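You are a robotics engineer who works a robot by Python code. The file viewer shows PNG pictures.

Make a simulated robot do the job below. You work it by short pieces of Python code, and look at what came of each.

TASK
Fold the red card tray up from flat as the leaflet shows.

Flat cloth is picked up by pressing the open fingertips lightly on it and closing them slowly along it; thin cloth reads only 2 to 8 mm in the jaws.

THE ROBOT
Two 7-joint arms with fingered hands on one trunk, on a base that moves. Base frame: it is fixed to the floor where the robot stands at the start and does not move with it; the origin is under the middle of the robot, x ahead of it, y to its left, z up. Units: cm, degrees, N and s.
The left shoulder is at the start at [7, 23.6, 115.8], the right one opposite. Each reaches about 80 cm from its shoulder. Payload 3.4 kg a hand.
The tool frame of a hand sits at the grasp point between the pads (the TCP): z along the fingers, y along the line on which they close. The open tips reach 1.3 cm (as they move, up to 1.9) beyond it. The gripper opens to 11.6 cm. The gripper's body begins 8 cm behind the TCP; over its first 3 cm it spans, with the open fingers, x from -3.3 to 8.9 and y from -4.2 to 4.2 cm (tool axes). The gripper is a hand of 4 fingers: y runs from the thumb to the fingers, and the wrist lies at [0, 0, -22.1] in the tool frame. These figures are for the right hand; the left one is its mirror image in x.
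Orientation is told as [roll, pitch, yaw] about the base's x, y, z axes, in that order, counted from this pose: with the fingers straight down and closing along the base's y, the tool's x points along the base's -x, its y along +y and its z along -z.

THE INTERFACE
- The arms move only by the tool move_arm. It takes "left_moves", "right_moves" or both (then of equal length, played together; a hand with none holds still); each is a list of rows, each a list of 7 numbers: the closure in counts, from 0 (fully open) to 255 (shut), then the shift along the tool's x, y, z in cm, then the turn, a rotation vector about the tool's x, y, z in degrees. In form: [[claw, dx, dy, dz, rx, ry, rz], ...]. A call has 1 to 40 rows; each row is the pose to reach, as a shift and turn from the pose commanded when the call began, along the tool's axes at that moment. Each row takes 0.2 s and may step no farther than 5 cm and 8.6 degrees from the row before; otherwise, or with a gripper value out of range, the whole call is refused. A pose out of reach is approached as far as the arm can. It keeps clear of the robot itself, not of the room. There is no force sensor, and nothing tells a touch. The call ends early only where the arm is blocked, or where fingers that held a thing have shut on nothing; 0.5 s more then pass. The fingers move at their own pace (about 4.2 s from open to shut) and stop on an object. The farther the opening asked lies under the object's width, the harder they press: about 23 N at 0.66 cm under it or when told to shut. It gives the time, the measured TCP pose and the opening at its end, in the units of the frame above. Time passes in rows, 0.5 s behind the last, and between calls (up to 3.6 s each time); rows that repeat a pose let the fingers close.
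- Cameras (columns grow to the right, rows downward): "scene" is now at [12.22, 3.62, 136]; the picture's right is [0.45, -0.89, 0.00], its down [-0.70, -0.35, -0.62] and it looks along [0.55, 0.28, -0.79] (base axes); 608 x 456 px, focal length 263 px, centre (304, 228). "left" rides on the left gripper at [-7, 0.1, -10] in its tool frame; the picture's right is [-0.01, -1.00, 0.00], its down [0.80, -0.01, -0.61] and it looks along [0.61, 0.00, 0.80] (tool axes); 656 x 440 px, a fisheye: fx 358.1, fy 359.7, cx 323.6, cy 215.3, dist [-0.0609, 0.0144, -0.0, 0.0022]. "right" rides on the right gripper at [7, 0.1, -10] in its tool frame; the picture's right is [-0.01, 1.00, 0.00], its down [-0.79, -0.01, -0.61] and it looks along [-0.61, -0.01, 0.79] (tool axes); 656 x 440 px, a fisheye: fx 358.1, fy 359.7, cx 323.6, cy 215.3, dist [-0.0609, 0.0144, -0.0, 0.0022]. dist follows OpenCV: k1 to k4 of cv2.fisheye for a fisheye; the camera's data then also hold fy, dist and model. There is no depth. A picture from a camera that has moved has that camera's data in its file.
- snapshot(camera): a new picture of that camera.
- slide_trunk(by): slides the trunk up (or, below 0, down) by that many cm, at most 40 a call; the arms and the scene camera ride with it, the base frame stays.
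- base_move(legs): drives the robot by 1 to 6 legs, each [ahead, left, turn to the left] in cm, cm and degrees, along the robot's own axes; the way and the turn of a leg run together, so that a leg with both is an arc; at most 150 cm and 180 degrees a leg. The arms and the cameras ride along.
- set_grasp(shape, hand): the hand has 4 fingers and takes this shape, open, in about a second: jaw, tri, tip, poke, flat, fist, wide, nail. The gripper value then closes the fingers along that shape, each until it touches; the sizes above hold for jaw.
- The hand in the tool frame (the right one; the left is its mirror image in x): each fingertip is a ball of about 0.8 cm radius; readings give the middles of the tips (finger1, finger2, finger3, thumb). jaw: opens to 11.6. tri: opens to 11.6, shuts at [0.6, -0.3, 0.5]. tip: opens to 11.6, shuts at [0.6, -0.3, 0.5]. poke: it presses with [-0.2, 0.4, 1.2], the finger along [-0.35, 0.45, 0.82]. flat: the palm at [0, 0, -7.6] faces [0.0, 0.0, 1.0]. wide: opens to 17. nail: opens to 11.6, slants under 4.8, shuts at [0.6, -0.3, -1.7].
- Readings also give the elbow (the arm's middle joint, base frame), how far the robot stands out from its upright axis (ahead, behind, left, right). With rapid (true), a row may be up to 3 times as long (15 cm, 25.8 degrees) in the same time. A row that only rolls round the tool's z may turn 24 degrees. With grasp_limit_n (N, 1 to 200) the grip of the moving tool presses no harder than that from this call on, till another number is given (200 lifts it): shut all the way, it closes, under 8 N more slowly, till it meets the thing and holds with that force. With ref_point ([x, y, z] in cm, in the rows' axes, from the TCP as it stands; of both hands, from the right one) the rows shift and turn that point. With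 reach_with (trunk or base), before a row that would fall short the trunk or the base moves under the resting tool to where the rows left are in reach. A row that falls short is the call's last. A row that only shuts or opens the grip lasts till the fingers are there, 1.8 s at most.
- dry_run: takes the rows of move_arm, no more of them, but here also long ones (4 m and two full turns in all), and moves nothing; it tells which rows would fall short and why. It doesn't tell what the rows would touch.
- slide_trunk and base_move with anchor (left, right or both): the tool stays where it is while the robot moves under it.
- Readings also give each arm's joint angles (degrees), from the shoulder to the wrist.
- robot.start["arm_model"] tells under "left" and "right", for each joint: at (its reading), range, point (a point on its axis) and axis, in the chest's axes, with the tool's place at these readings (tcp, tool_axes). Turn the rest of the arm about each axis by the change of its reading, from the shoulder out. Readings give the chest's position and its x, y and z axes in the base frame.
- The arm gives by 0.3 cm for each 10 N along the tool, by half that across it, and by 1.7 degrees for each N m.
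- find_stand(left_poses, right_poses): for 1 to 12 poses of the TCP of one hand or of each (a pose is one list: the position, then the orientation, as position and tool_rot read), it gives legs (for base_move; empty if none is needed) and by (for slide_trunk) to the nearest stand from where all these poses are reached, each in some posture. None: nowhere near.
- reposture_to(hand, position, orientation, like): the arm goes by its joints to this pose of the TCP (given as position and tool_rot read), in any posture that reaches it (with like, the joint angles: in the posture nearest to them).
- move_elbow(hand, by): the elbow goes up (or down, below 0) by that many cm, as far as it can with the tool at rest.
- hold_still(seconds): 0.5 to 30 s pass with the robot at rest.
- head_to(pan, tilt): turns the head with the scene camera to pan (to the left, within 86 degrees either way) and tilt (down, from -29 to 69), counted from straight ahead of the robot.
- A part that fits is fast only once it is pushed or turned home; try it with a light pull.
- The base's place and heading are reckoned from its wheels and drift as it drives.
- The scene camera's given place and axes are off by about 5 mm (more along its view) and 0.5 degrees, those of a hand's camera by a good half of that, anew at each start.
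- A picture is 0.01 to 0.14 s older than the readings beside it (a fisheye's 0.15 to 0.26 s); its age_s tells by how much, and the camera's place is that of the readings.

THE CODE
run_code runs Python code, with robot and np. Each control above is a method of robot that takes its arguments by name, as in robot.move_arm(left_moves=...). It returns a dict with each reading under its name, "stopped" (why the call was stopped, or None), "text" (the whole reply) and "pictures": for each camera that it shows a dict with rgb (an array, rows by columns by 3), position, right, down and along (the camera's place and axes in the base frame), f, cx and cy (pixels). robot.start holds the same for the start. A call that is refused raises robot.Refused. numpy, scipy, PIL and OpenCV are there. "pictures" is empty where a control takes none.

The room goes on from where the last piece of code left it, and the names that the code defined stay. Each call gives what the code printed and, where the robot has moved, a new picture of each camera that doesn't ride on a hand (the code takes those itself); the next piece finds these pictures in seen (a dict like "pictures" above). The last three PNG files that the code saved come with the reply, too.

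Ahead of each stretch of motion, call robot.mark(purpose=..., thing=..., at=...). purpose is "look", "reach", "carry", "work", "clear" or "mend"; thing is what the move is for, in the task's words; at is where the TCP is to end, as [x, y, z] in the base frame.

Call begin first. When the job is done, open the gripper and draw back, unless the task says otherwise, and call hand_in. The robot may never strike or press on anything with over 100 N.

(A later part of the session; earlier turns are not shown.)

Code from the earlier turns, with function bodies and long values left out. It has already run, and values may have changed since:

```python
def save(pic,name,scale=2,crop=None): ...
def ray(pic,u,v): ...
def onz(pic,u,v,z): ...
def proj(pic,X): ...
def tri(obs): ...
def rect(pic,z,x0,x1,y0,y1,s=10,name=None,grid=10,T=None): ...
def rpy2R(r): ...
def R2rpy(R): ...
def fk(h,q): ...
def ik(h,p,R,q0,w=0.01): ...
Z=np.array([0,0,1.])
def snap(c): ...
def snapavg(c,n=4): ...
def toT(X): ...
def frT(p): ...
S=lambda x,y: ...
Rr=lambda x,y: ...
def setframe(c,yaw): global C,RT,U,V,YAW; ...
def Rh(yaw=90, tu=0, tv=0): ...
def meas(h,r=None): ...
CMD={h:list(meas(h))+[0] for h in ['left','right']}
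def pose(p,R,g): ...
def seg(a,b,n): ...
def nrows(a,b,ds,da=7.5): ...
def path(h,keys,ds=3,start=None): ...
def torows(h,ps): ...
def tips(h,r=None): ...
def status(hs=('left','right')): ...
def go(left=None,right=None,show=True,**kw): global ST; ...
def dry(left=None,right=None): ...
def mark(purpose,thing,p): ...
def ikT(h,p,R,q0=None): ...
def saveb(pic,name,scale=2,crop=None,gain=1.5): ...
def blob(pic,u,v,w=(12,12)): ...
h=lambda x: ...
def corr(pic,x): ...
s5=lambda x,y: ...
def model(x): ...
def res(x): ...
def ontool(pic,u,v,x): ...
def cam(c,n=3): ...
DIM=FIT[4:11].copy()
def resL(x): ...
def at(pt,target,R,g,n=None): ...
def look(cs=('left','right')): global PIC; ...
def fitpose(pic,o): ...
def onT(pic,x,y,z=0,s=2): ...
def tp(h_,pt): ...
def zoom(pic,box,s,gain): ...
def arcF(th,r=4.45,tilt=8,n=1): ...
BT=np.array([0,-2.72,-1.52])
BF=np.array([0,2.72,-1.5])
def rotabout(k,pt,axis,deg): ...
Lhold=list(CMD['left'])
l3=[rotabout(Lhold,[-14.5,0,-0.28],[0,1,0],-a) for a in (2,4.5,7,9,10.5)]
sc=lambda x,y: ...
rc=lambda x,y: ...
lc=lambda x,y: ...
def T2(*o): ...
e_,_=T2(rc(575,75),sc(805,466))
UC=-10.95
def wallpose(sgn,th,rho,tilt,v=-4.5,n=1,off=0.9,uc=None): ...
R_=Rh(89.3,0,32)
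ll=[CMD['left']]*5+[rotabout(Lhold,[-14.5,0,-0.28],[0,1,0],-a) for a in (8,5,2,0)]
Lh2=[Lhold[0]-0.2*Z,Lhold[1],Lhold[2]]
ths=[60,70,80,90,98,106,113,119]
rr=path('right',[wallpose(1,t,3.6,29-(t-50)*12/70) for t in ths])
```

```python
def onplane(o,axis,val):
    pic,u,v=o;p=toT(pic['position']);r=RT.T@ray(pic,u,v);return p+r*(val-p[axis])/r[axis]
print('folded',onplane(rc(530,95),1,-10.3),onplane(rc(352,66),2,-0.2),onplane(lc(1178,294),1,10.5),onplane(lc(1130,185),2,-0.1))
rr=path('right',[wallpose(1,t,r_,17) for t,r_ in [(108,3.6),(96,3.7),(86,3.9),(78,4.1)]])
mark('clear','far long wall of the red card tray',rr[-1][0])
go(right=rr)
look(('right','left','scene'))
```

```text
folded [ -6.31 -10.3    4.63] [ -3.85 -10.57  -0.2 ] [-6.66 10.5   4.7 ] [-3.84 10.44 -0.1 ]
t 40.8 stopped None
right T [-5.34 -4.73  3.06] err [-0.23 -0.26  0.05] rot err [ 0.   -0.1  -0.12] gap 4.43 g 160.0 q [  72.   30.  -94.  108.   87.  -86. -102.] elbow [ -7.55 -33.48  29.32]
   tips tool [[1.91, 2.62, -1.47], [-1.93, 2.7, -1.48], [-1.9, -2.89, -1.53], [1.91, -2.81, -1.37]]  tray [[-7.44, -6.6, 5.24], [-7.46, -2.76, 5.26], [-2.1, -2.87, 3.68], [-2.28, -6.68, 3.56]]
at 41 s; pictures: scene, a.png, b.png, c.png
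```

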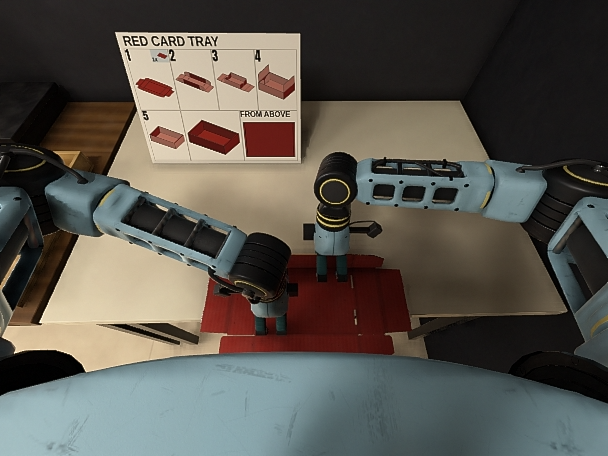

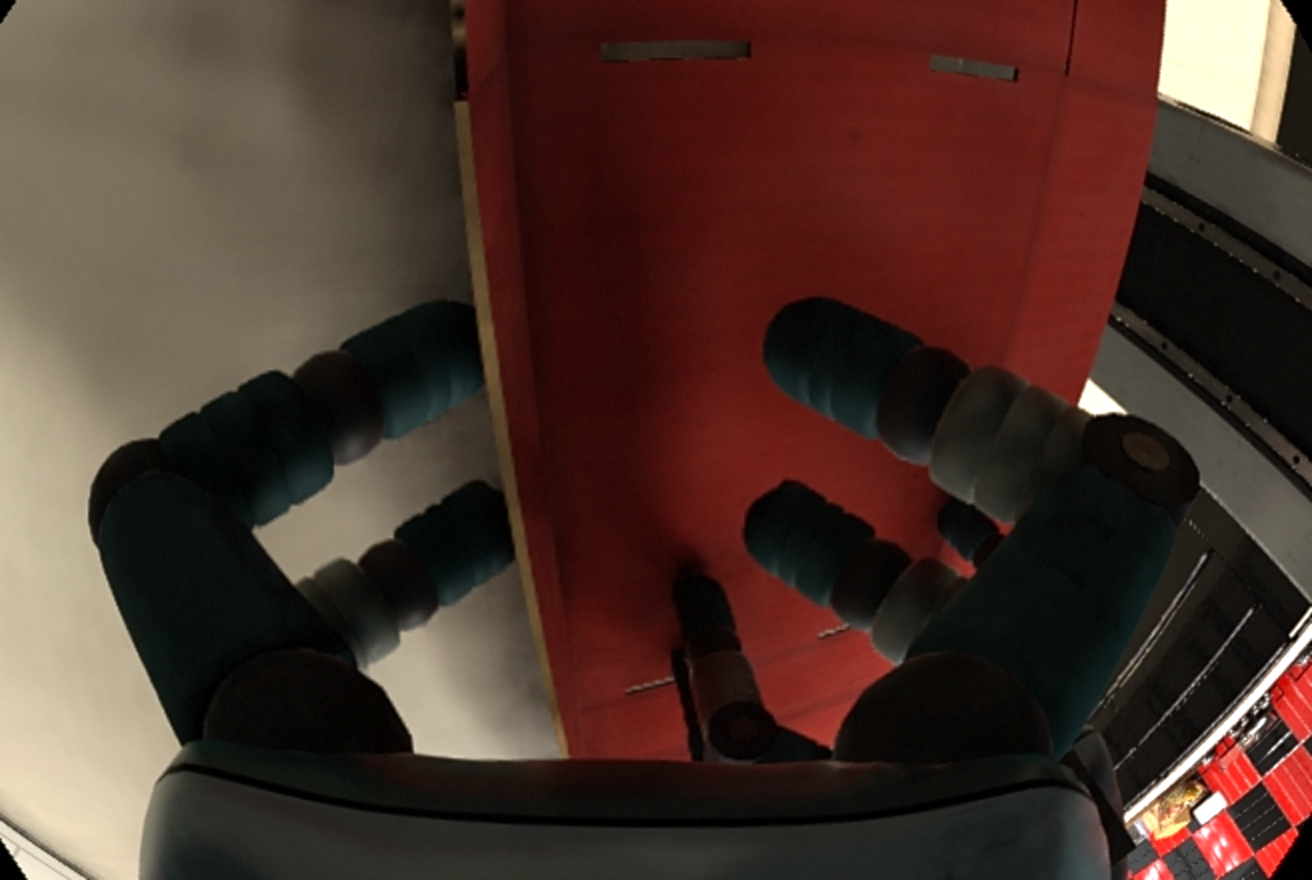

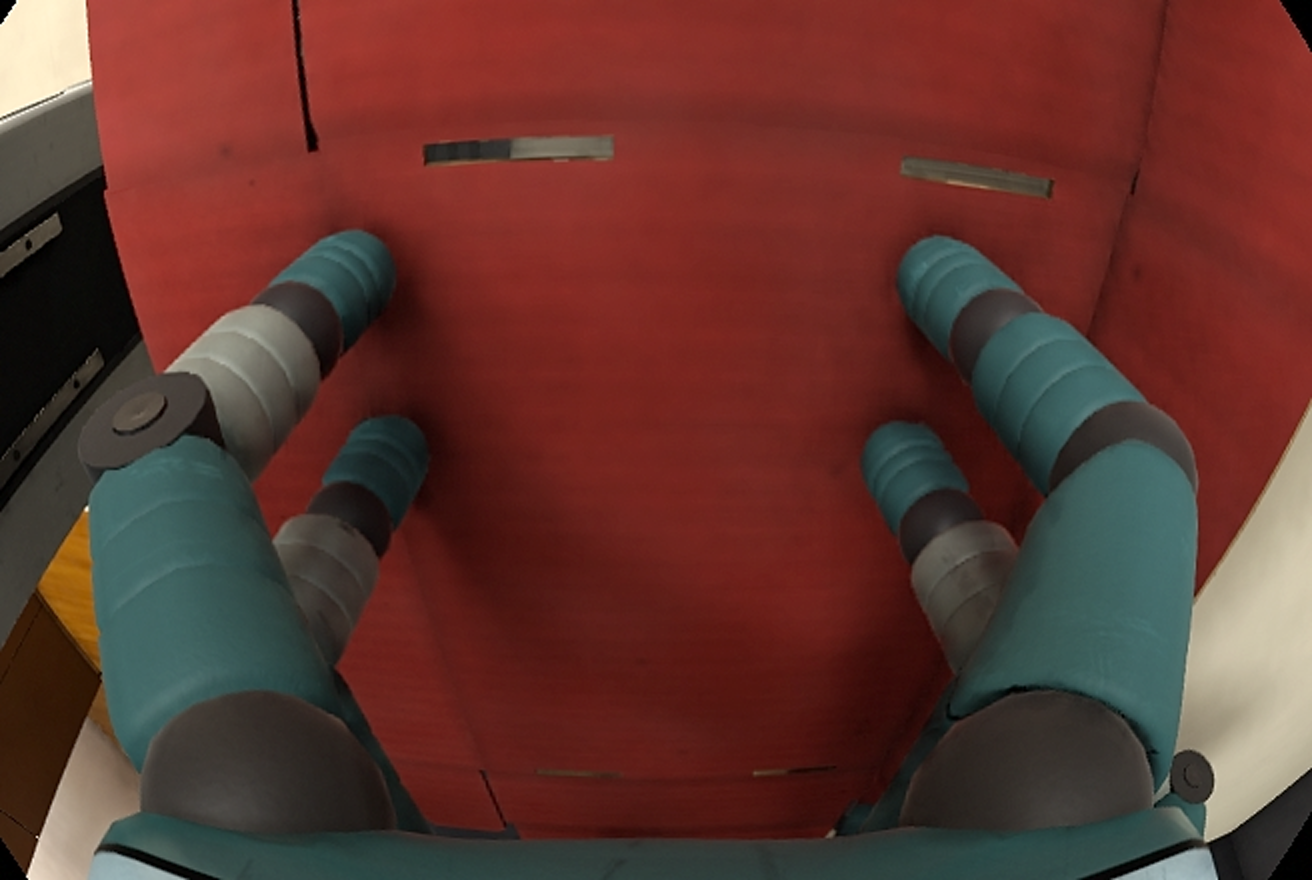

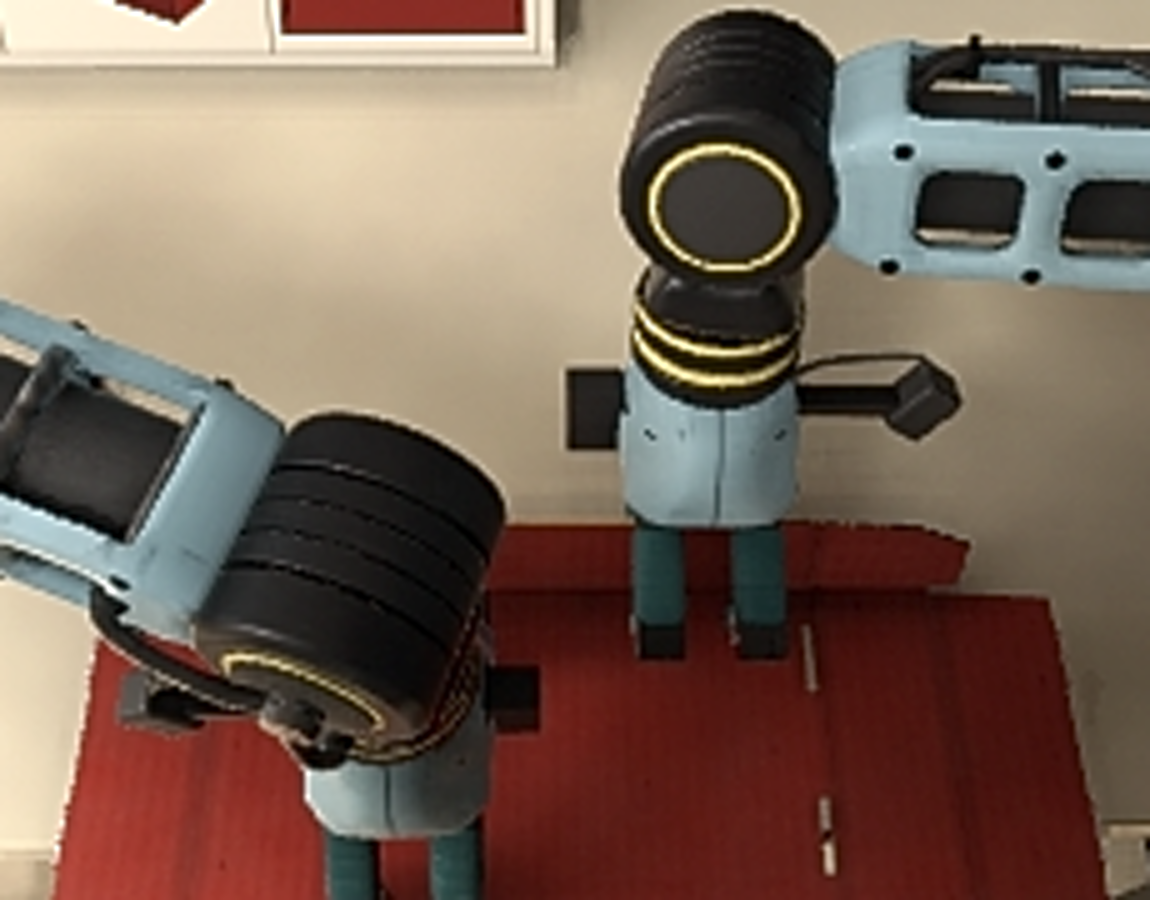

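```python
print(onplane(rc(462,102),1,-10.3))
rr=path('right',[wallpose(1,t,r_,17) for t,r_ in [(68,4.2),(58,4.3),(50,4.3)]])
mark('clear','far long wall of the red card tray',rr[-1][0])
go(right=rr)
look(('right','scene'))
```

```text
[ -2.93 -10.3    5.11]
t 42.1 stopped None
right T [-3.64 -4.54  1.83] err [-0.26 -0.08 -0.07] rot err [ 0.   -0.1  -0.12] gap 4.38 g 160.0 q [  72.   28.  -96.  103.   87.  -84. -106.] elbow [ -7.35 -33.08  29.16]
   tips tool [[1.91, 2.62, -1.47], [-1.93, 2.7, -1.48], [-1.89, -2.67, -1.49], [1.91, -2.81, -1.37]]  tray [[-5.75, -6.42, 4.01], [-5.77, -2.58, 4.03], [-0.63, -2.69, 2.48], [-0.58, -6.49, 2.33]]
at 42 s; pictures: scene, a.png, b.png
```

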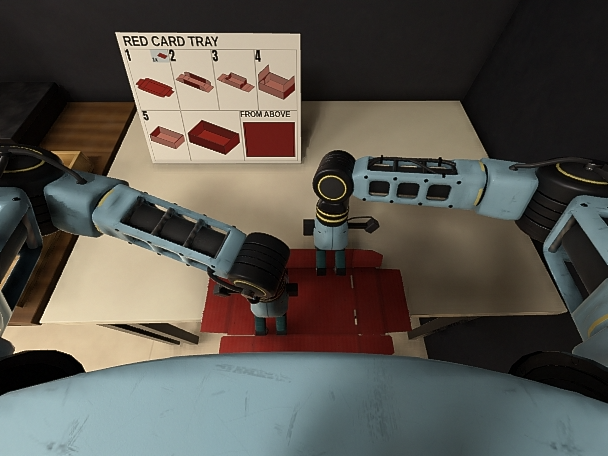

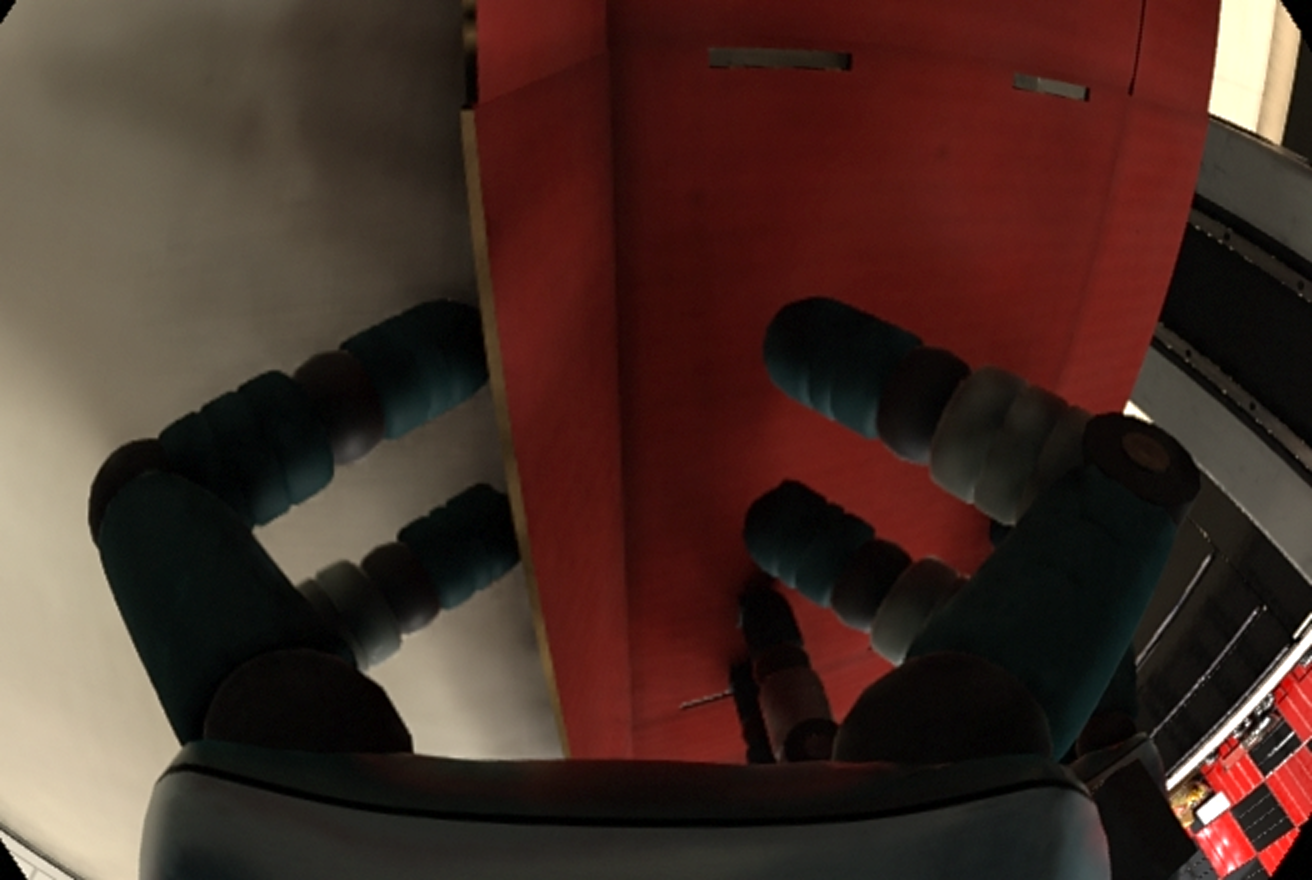

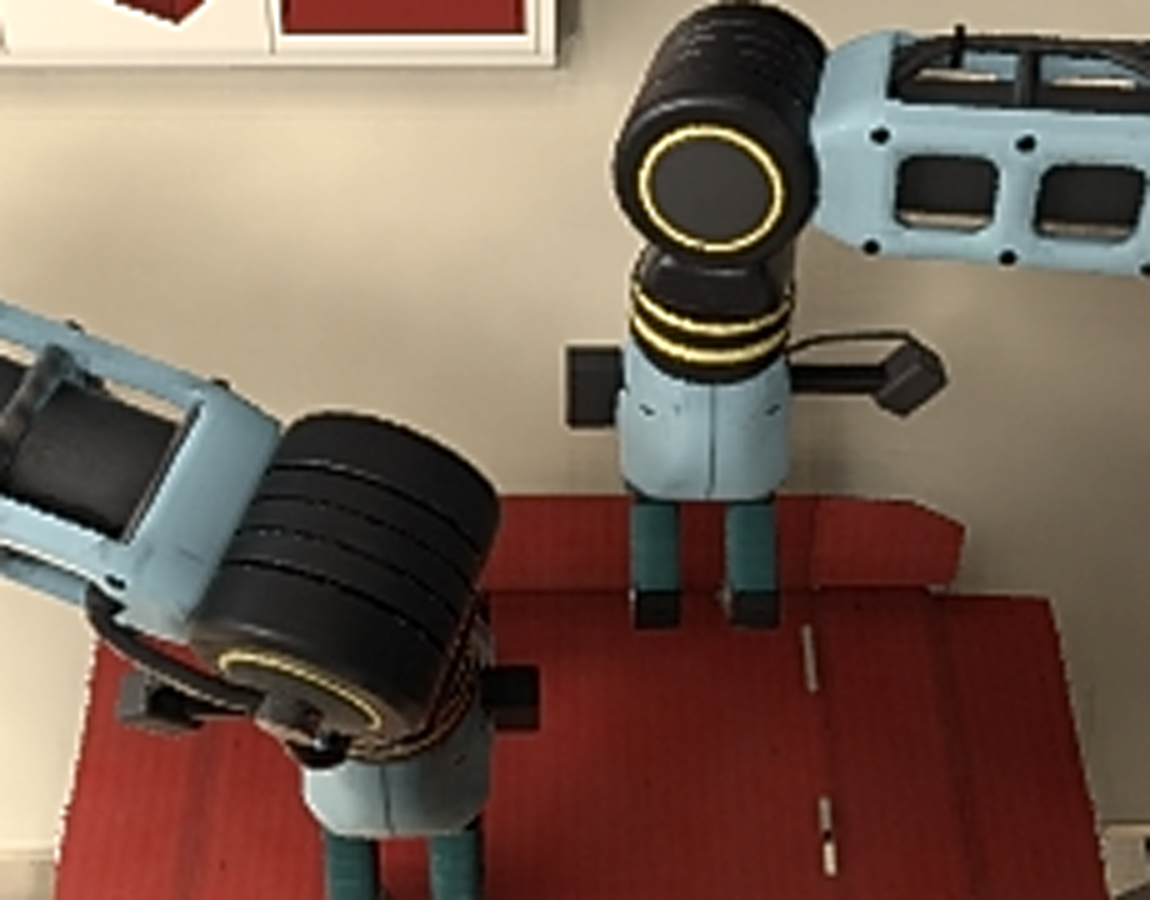

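```python
e=onplane(rc(468,109),1,-10.3);c=onplane(rc(608,52),2,-0.05);print(e,c,np.degrees(np.arctan2(e[2]-c[2],e[0]-c[0])),T2(rc(468,109),sc(820,496)))
d=(e-c)[[0,2]];d/=np.linalg.norm(d);nrm=np.array([d[1],-d[0]])
for t in tips('right')[2:]: print('ball centre off wall mid-plane',(t-c)[[0,2]]@nrm,(t-c)[[0,2]]@d)
p2=cam('right');saveb(p2,'a.png',4,(150,30,400,340),2.5)
```

```text
[ -1.27 -10.3    3.81] [ -3.83 -10.3   -0.05] 56.43678058935735 (array([ -1.33, -10.47,   4.25]), 0.12)
ball centre off wall mid-plane 1.2707582583922894 3.875080477470509
ball centre off wall mid-plane 1.3883920343053966 3.782415071981643
at 42 s; pictures: a.png
```

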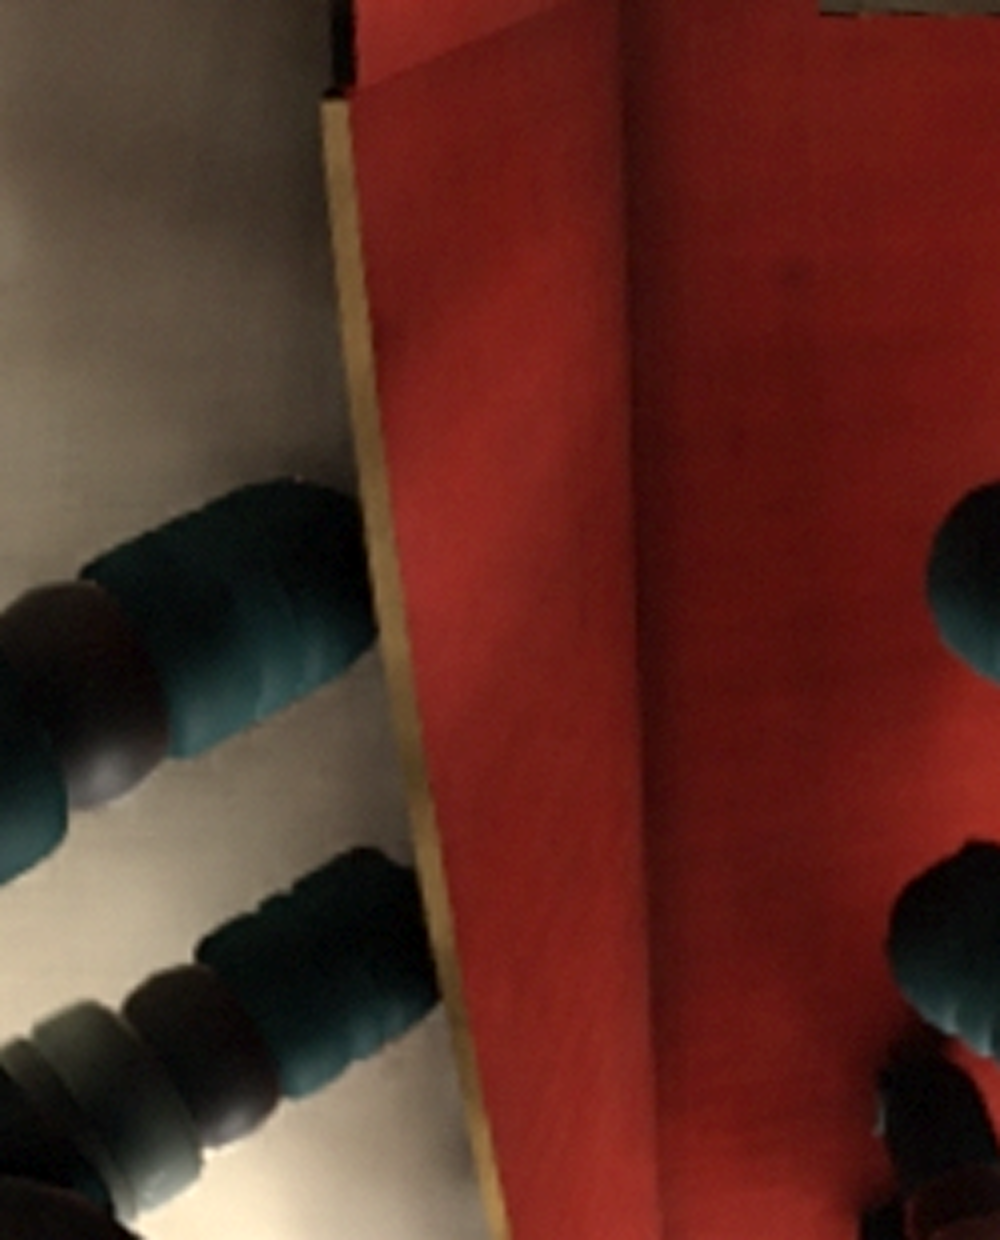

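```python
ll=path('left',[pose([-12.6,6.6,2.0],Rh(89.3),170)+[2],pose([UC-2.1,6.2,2.0],Rh(89.3),170)+[6],pose([UC-2.1,6.2,0.8],Rh(89.3),170)+[3]])
for p in ll[1:]: p[2]=170
ll[0][2]=79
mark('reach','floor of the red card tray',ll[-1][0])
go(left=ll)
def offn(th): return 0.9+0.2*np.clip((th-125)/27,0,1)
ths=[62,76,90,104,117,129,139,147,152]
rr=path('right',[wallpose(1,t,4.2-0.6*min(1,(t-50)/70),17,off=offn(t)) for t in ths])
mark('work','far long wall of the red card tray',rr[-1][0])
go(right=rr)
look(('right','left'))
```

```text
t 44.6 stopped None
left T [-13.15   6.15   1.22] err [-0.1  -0.05  0.42] rot err [ 0.1  -0.2   0.31] gap 3.83 g 170 q [  75.   27. -110.  132. -118.   80.  110.] elbow [-5.45 34.73 29.68]
   tips tool [[-1.98, 2.72, 0.4], [1.96, 2.63, 0.49], [1.88, -2.69, 0.42], [-1.89, -2.66, 0.56]]  tray [[-15.85, 8.15, 0.82], [-15.79, 4.21, 0.72], [-10.47, 4.25, 0.81], [-10.48, 8.02, 0.68]]
t 47.0 stopped None
right T [-9.53 -4.76  1.94] err [-0.04 -0.29  0.09] rot err [ 0.   -0.2  -0.52] gap 4.2 g 160.0 q [ 70.  32. -97. 116.  83. -83. -96.] elbow [ -8.42 -34.29  28.65]
   tips tool [[1.91, 2.62, -1.47], [-1.93, 2.7, -1.48], [-1.86, -2.68, -1.6], [1.9, -2.73, -1.53]]  tray [[-11.66, -6.61, 4.11], [-11.65, -2.77, 4.13], [-6.47, -2.96, 2.69], [-6.52, -6.72, 2.63]]
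at 47 s; pictures: scene, a.png, b.png
```

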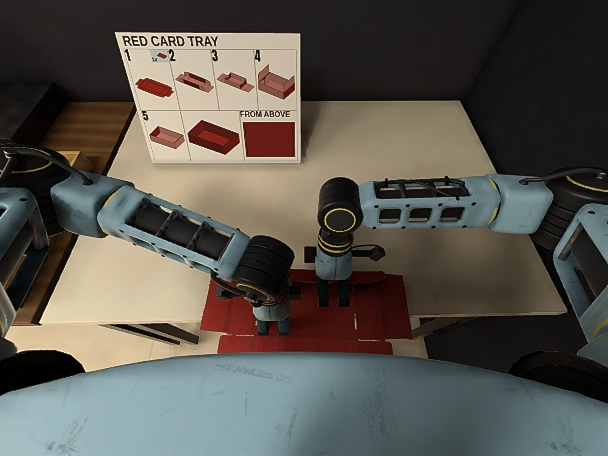

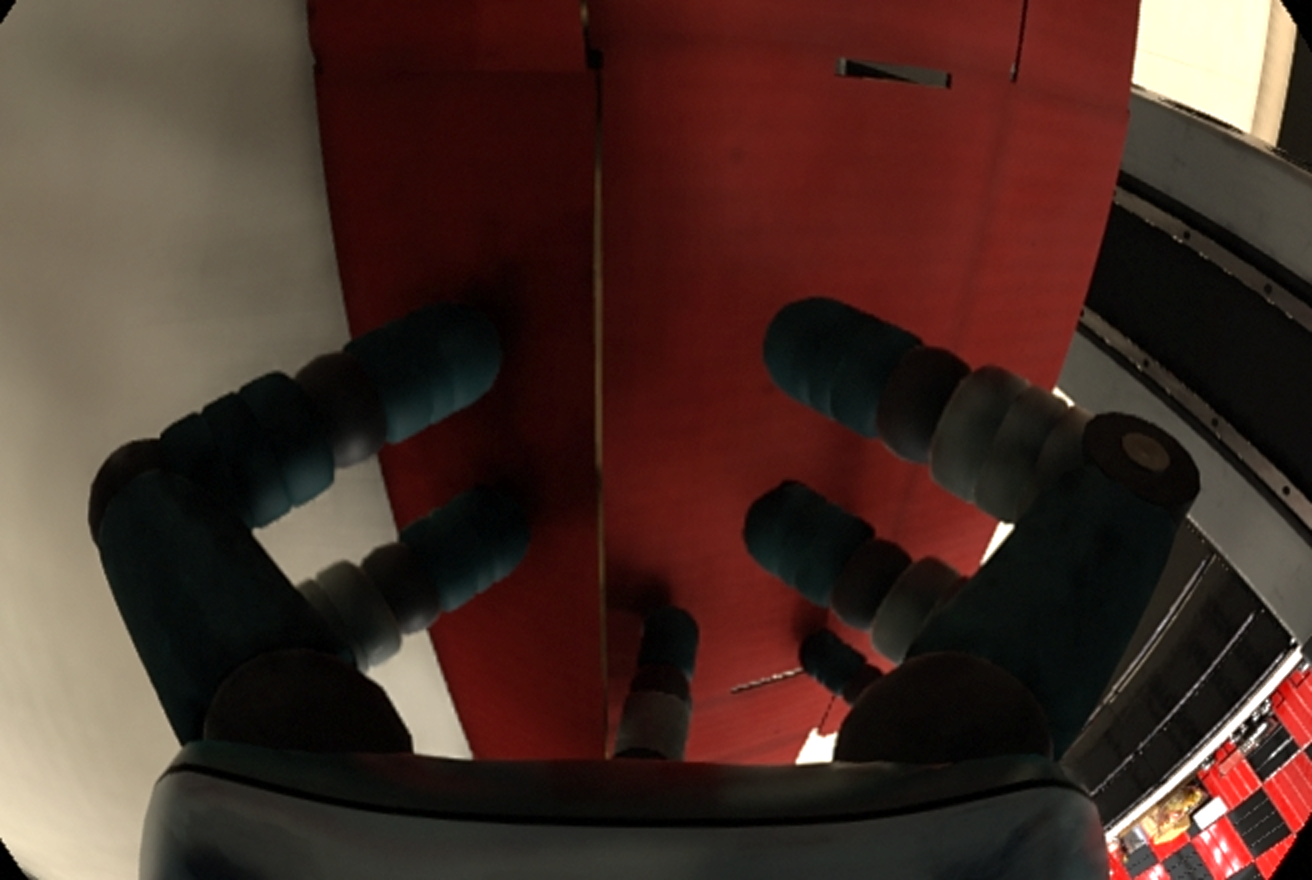

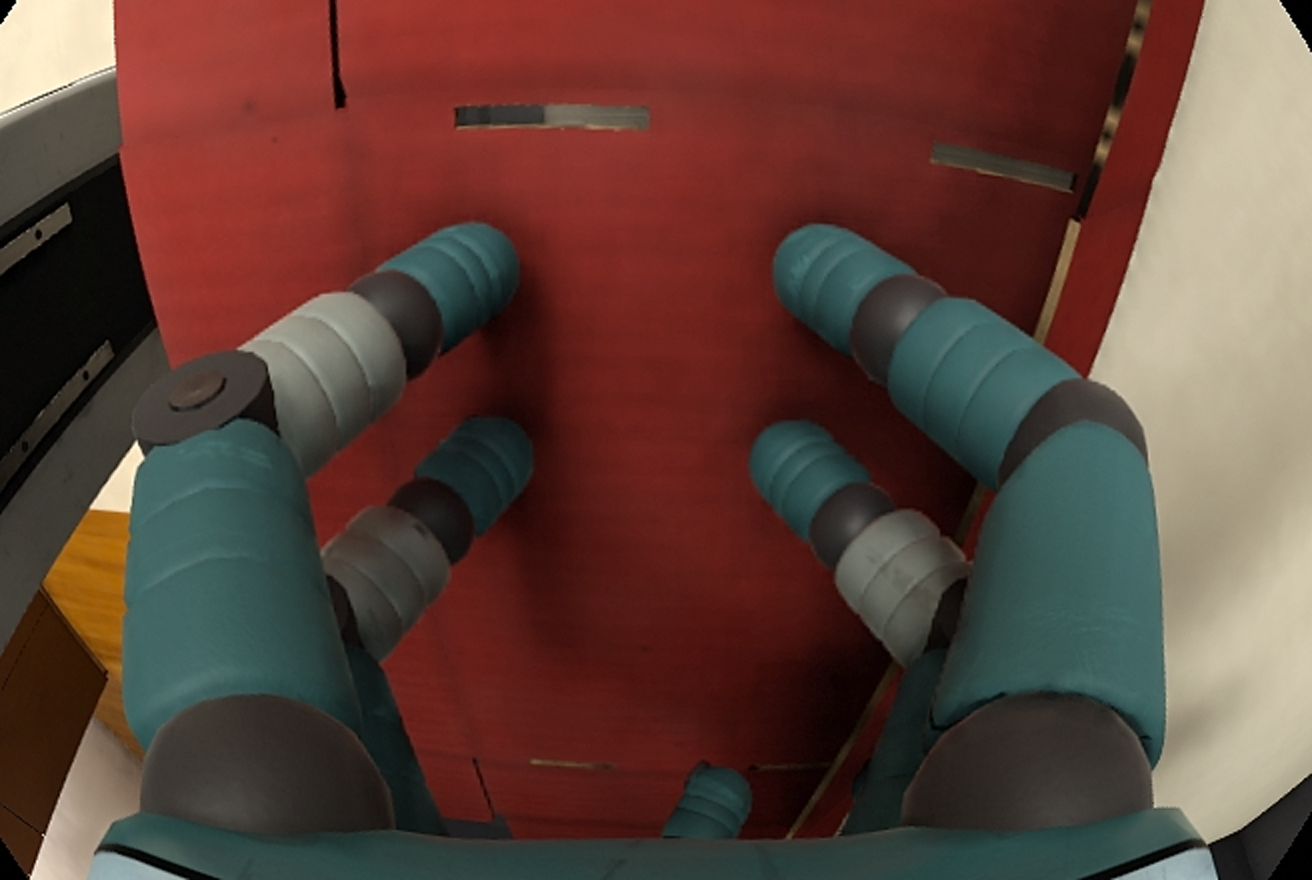

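```python
def wallang(o,hinge,L=5.1,sgn=1):
    # angle at which the wall's top edge (a line along the hinge) meets the ray; hinge = two points
    pic,u,v=o;p=toT(pic['position']);r=RT.T@ray(pic,u,v);a,b=map(np.array,hinge);ax=(b-a)/np.linalg.norm(b-a);out=np.cross(ax,Z)*sgn
    n=np.cross(r,ax);n/=np.linalg.norm(n);ts=np.arange(-10,181,0.25)
    f=np.array([(a+L*(np.cos(np.radians(t))*out+np.sin(np.radians(t))*Z)-p)@n for t in ts])
    return ts[:-1][f[:-1]*f[1:]<0]
fr=onplane(rc(318,64),2,-0.1);nr=onplane(rc(1015,78),2,-0.05);fl=onplane(lc(1152,175),2,-0.1);nl=onplane(lc(340,103),2,-0.12)
print(fr,nr,fl,nl,onplane(rc(470,755),2,-0.1))
H=(fr-[0.08,0,0],onplane(rc(470,755),2,-0.1)-[0.08,0,0])
print(wallang(rc(599,300),H),wallang(rc(606,720),H),wallang(lc(1072,230),(fr,fl)),wallang(lc(830,770),(fr,fl)))
```

```text
[ -4.82 -10.97  -0.1 ] [-18.97 -10.06  -0.05] [-3.63 10.34 -0.1 ] [-18.01  10.98  -0.12] [-3.38 10.19 -0.1 ]
[140.25] [142.] [141.] [141.75]
at 47 s; pictures: none, as the robot has not moved
```

```python
rr=path('right',[wallpose(1,t,3.3,17,off=offn(t),uc=-11.55) for t in (147,152,155)])
mark('work','far long wall of the red card tray',rr[-1][0])
go(right=rr);Pf=cam('right');Pfl=cam('left')
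saveb(Pf,'c.png',2,gain=1.6)
rr=path('right',[wallpose(1,t,r_,17,off=offn(t),uc=-11.55) for t,r_ in [(142,3.4),(125,3.6),(108,3.9),(92,4.1),(78,4.3),(68,4.5)]])
mark('clear','far long wall of the red card tray',rr[-1][0])
go(right=rr);look(('right','left'))
```

```text
t 48.2 stopped None
right T [-9.81 -4.81  1.84] err [ 0.16 -0.35  0.26] rot err [ 0.29 -0.7  -0.62] gap 4.21 g 160.0 q [ 70.  32. -98. 117.  83. -83. -95.] elbow [ -8.83 -34.61  28.33]
   tips tool [[1.91, 2.62, -1.47], [-1.93, 2.7, -1.48], [-1.93, -2.69, -1.49], [1.9, -2.73, -1.53]]  tray [[-11.95, -6.68, 3.99], [-11.94, -2.84, 4.03], [-6.76, -2.95, 2.52], [-6.8, -6.78, 2.54]]
t 50.1 stopped None
right T [-5.18 -4.8   2.96] err [-0.26 -0.33 -0.06] rot err [ 0.2  -0.1  -0.12] gap 4.22 g 160.0 q [  72.   30.  -94.  108.   87.  -86. -103.] elbow [ -7.44 -33.08  29.19]
   tips tool [[1.91, 2.62, -1.47], [-1.93, 2.7, -1.48], [-1.93, -2.69, -1.49], [1.9, -2.73, -1.53]]  tray [[-7.28, -6.68, 5.13], [-7.3, -2.84, 5.16], [-2.15, -2.91, 3.61], [-2.15, -6.74, 3.63]]
at 50 s; pictures: scene, c.png, a.png, b.png
```

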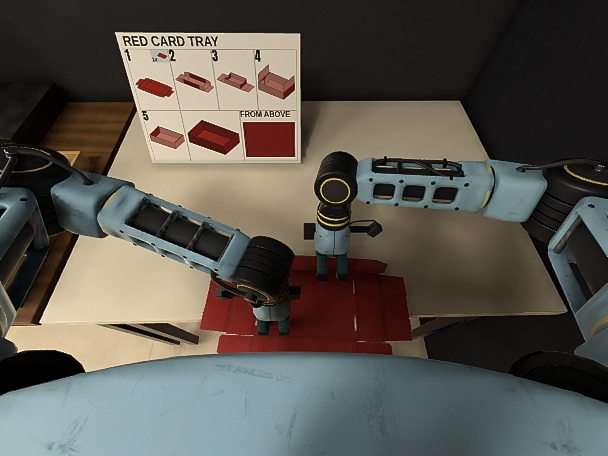

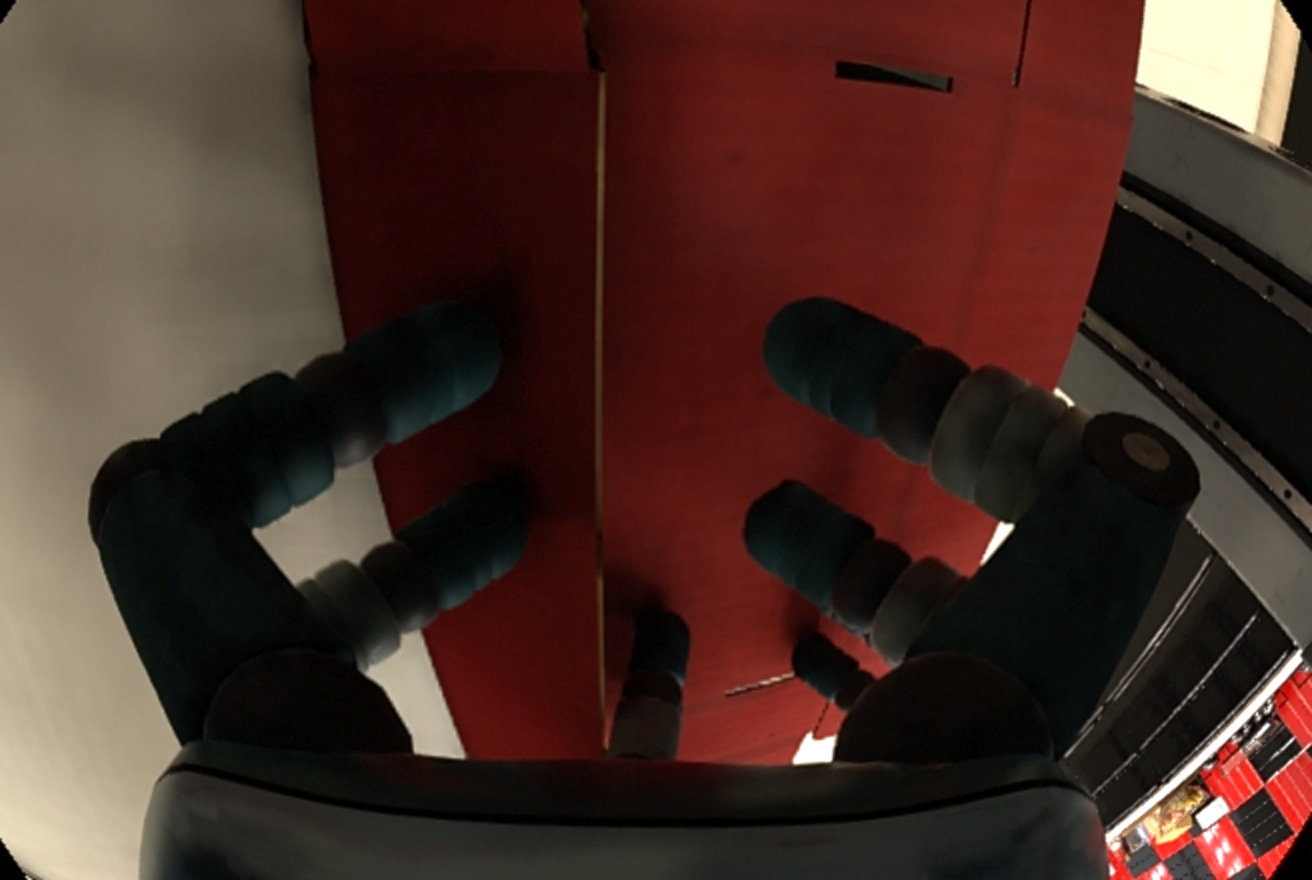

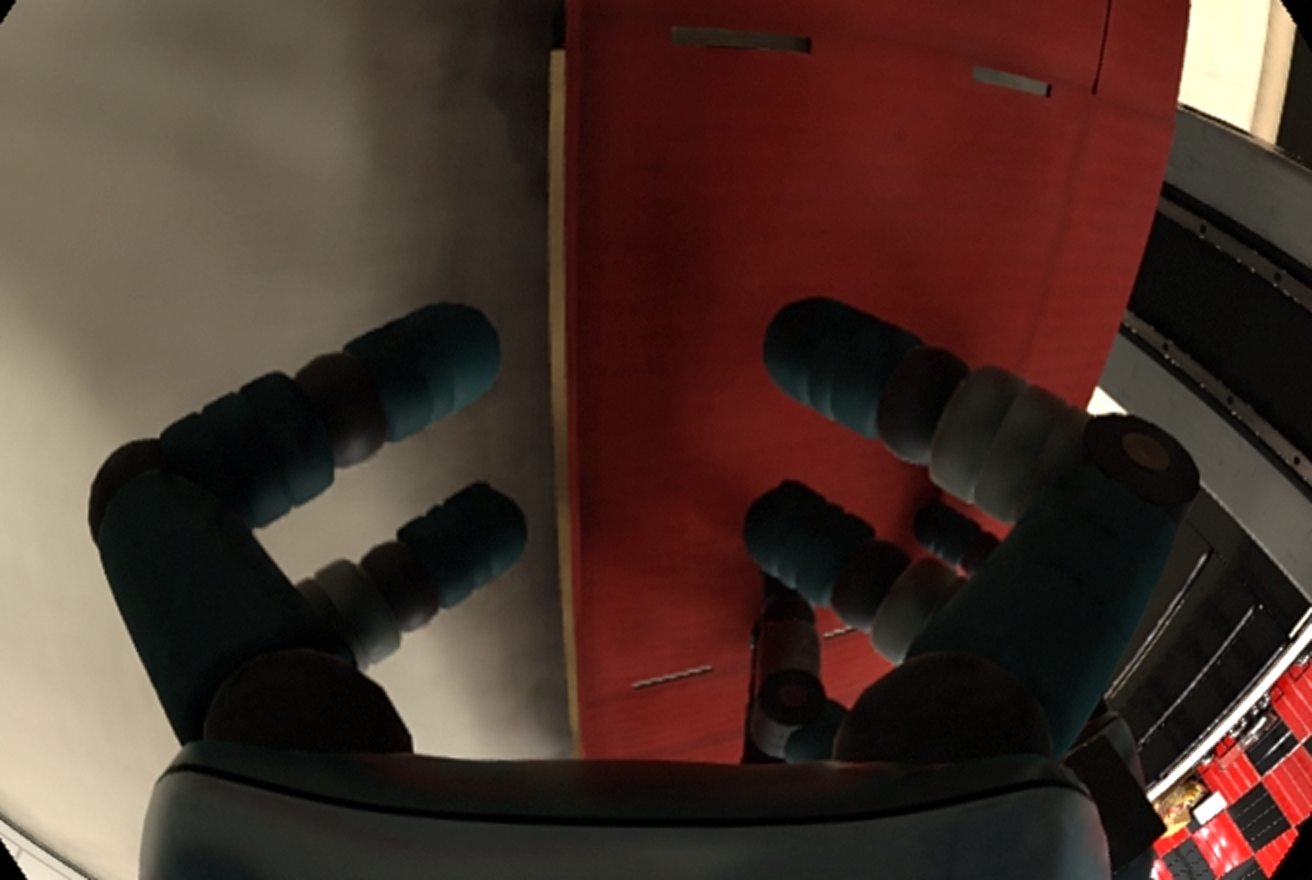

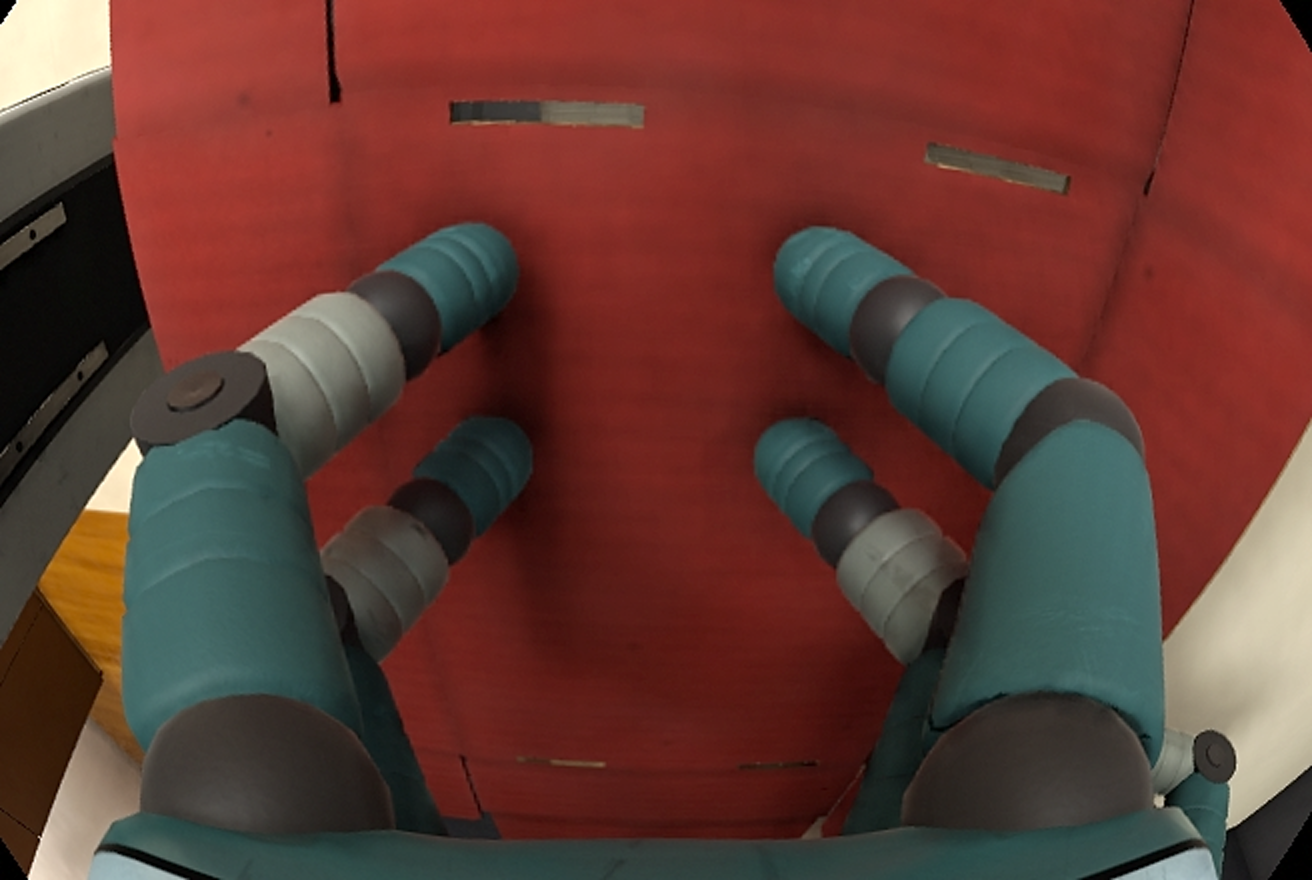

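```python
oR={'sfr':(h(742),h(40)),'snr':(h(1012),h(81)),'cnr':(h(1096),h(90)),'sfl':(h(672),h(677))}
oL={'snl':(h(547),h(113)),'sfl':(h(998),h(168)),'cnl':(h(335),h(97)),'snr':(h(561),h(762)),'sfr':(h(780),h(765)),'wnl':(h(113),h(138))}
xr=fitpose(PIC['right'],oR);xl=fitpose(PIC['left'],oL);print(xr,xl)
m=model(np.r_[xr[0],DIM]);H=(toT(m['cfr']),toT(m['cfl']))
print(H,wallang(rc(557,200),H),wallang(rc(572,720),H),wallang(lc(1250,530),H))
PIC0=PIC['right'];PIC['right']=Pf;print(wallang(rc(600,300),H),onplane(rc(313,64),2,-0.1));PIC['right']=PIC0
```

```text
(array([-11.22,   0.02,  -0.02,  -4.14]), array([-0.2, -0.4,  0.9,  0.2, -1.2,  0.2,  0.4,  0.3])) (array([-11.51,   0.09,   0.04,  -3.95]), array([-1.2, -0.5,  1.3,  0. ,  1.2,  0.5, -0.2, -0.6, -0.7, -1. , -0.5,
        0.6]))
(array([ -4.83, -10.9 ,  -0.09]), array([-3.33,  9.91, -0.09])) [77.75] [76.75] [50.25 74.5 ]
[158.   175.25] [ -5.21 -11.03  -0.1 ]
at 50 s; pictures: none, as the robot has not moved
```

```python
ll=path('left',[pose([-13.0,6.2,2.4],Rh(89.3),170)+[2],pose([-8.95,5.8,2.4],Rh(87),170)+[4]])
rr=path('right',[at(BT,[-1.6,-5.3,6.8],Rh(89.3,0,12),160,2),pose([-4.2,-7.5,7],Rh(88,0,-8),160)+[4]])
mark('reach','near long wall of the red card tray',frT([-23,-4.5,-1]))
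go(left=ll,right=rr)
pre={h_:meas(h_) for h_ in CMD}
ST=robot.base_move(legs=[[-19.5,0,0]],anchor='left')
for h_ in CMD: CMD[h_]=list(meas(h_))+[CMD[h_][2]]
print(ST['robot x, y, heading']);status()
look(('right','left','scene'))
```

```text
t 51.8 stopped None
left T [-8.9   5.89  2.33] err [ 0.05  0.09 -0.07] rot err [0.02 0.3  0.21] gap 3.8 g 170.0 q [  78.   28. -107.  126. -111.   79.  100.] elbow [-5.3  34.96 31.55]
   tips tool [[-1.91, 2.66, 0.52], [1.91, 2.77, 0.52], [1.92, -2.78, 0.49], [-1.94, -2.62, 0.45]]  tray [[-11.47, 7.93, 1.83], [-11.76, 4.12, 1.83], [-6.22, 3.84, 1.83], [-6.19, 7.7, 1.87]]
right T [-4.38 -7.72  7.02] err [-0.18 -0.22  0.02] rot err [ 0.02 -0.11  0.09] gap 4.21 g 160.0 q [ 78.  40. -98. 133.  65. -85. -85.] elbow [ -9.6  -37.94  32.61]
   tips tool [[1.91, 2.62, -1.47], [-1.93, 2.7, -1.48], [-1.93, -2.69, -1.49], [1.9, -2.73, -1.53]]  tray [[-7.25, -9.54, 8.1], [-7.2, -5.7, 8.12], [-1.87, -5.88, 8.89], [-1.96, -9.71, 8.91]]
[3.33, 9.21, 12.8]
t 56.0 stopped None
left T [-8.17  5.89  2.6 ] err [0. 0. 0.] rot err [0. 0. 0.] gap 3.8 g 170.0 q [  80.   20. -100.   84.  -98.   76.   64.] elbow [-22.3   31.91  32.64]
   tips tool [[-1.91, 2.66, 0.52], [1.91, 2.77, 0.52], [1.92, -2.78, 0.49], [-1.94, -2.62, 0.45]]  tray [[-10.74, 7.92, 2.09], [-11.03, 4.11, 2.09], [-5.48, 3.84, 2.1], [-5.46, 7.7, 2.14]]
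right T [-22.9   -7.15   7.04] err [0. 0. 0.] rot err [0. 0. 0.] gap 4.21 g 160.0 q [ 78.  40. -98. 132.  65. -85. -85.] elbow [-27.8  -37.31  32.52]
   tips tool [[1.91, 2.62, -1.47], [-1.93, 2.7, -1.48], [-1.93, -2.69, -1.49], [1.9, -2.73, -1.53]]  tray [[-25.76, -8.98, 8.12], [-25.72, -5.14, 8.14], [-20.39, -5.3, 8.9], [-20.47, -9.13, 8.94]]
at 56 s; pictures: scene, a.png, b.png, c.png
```

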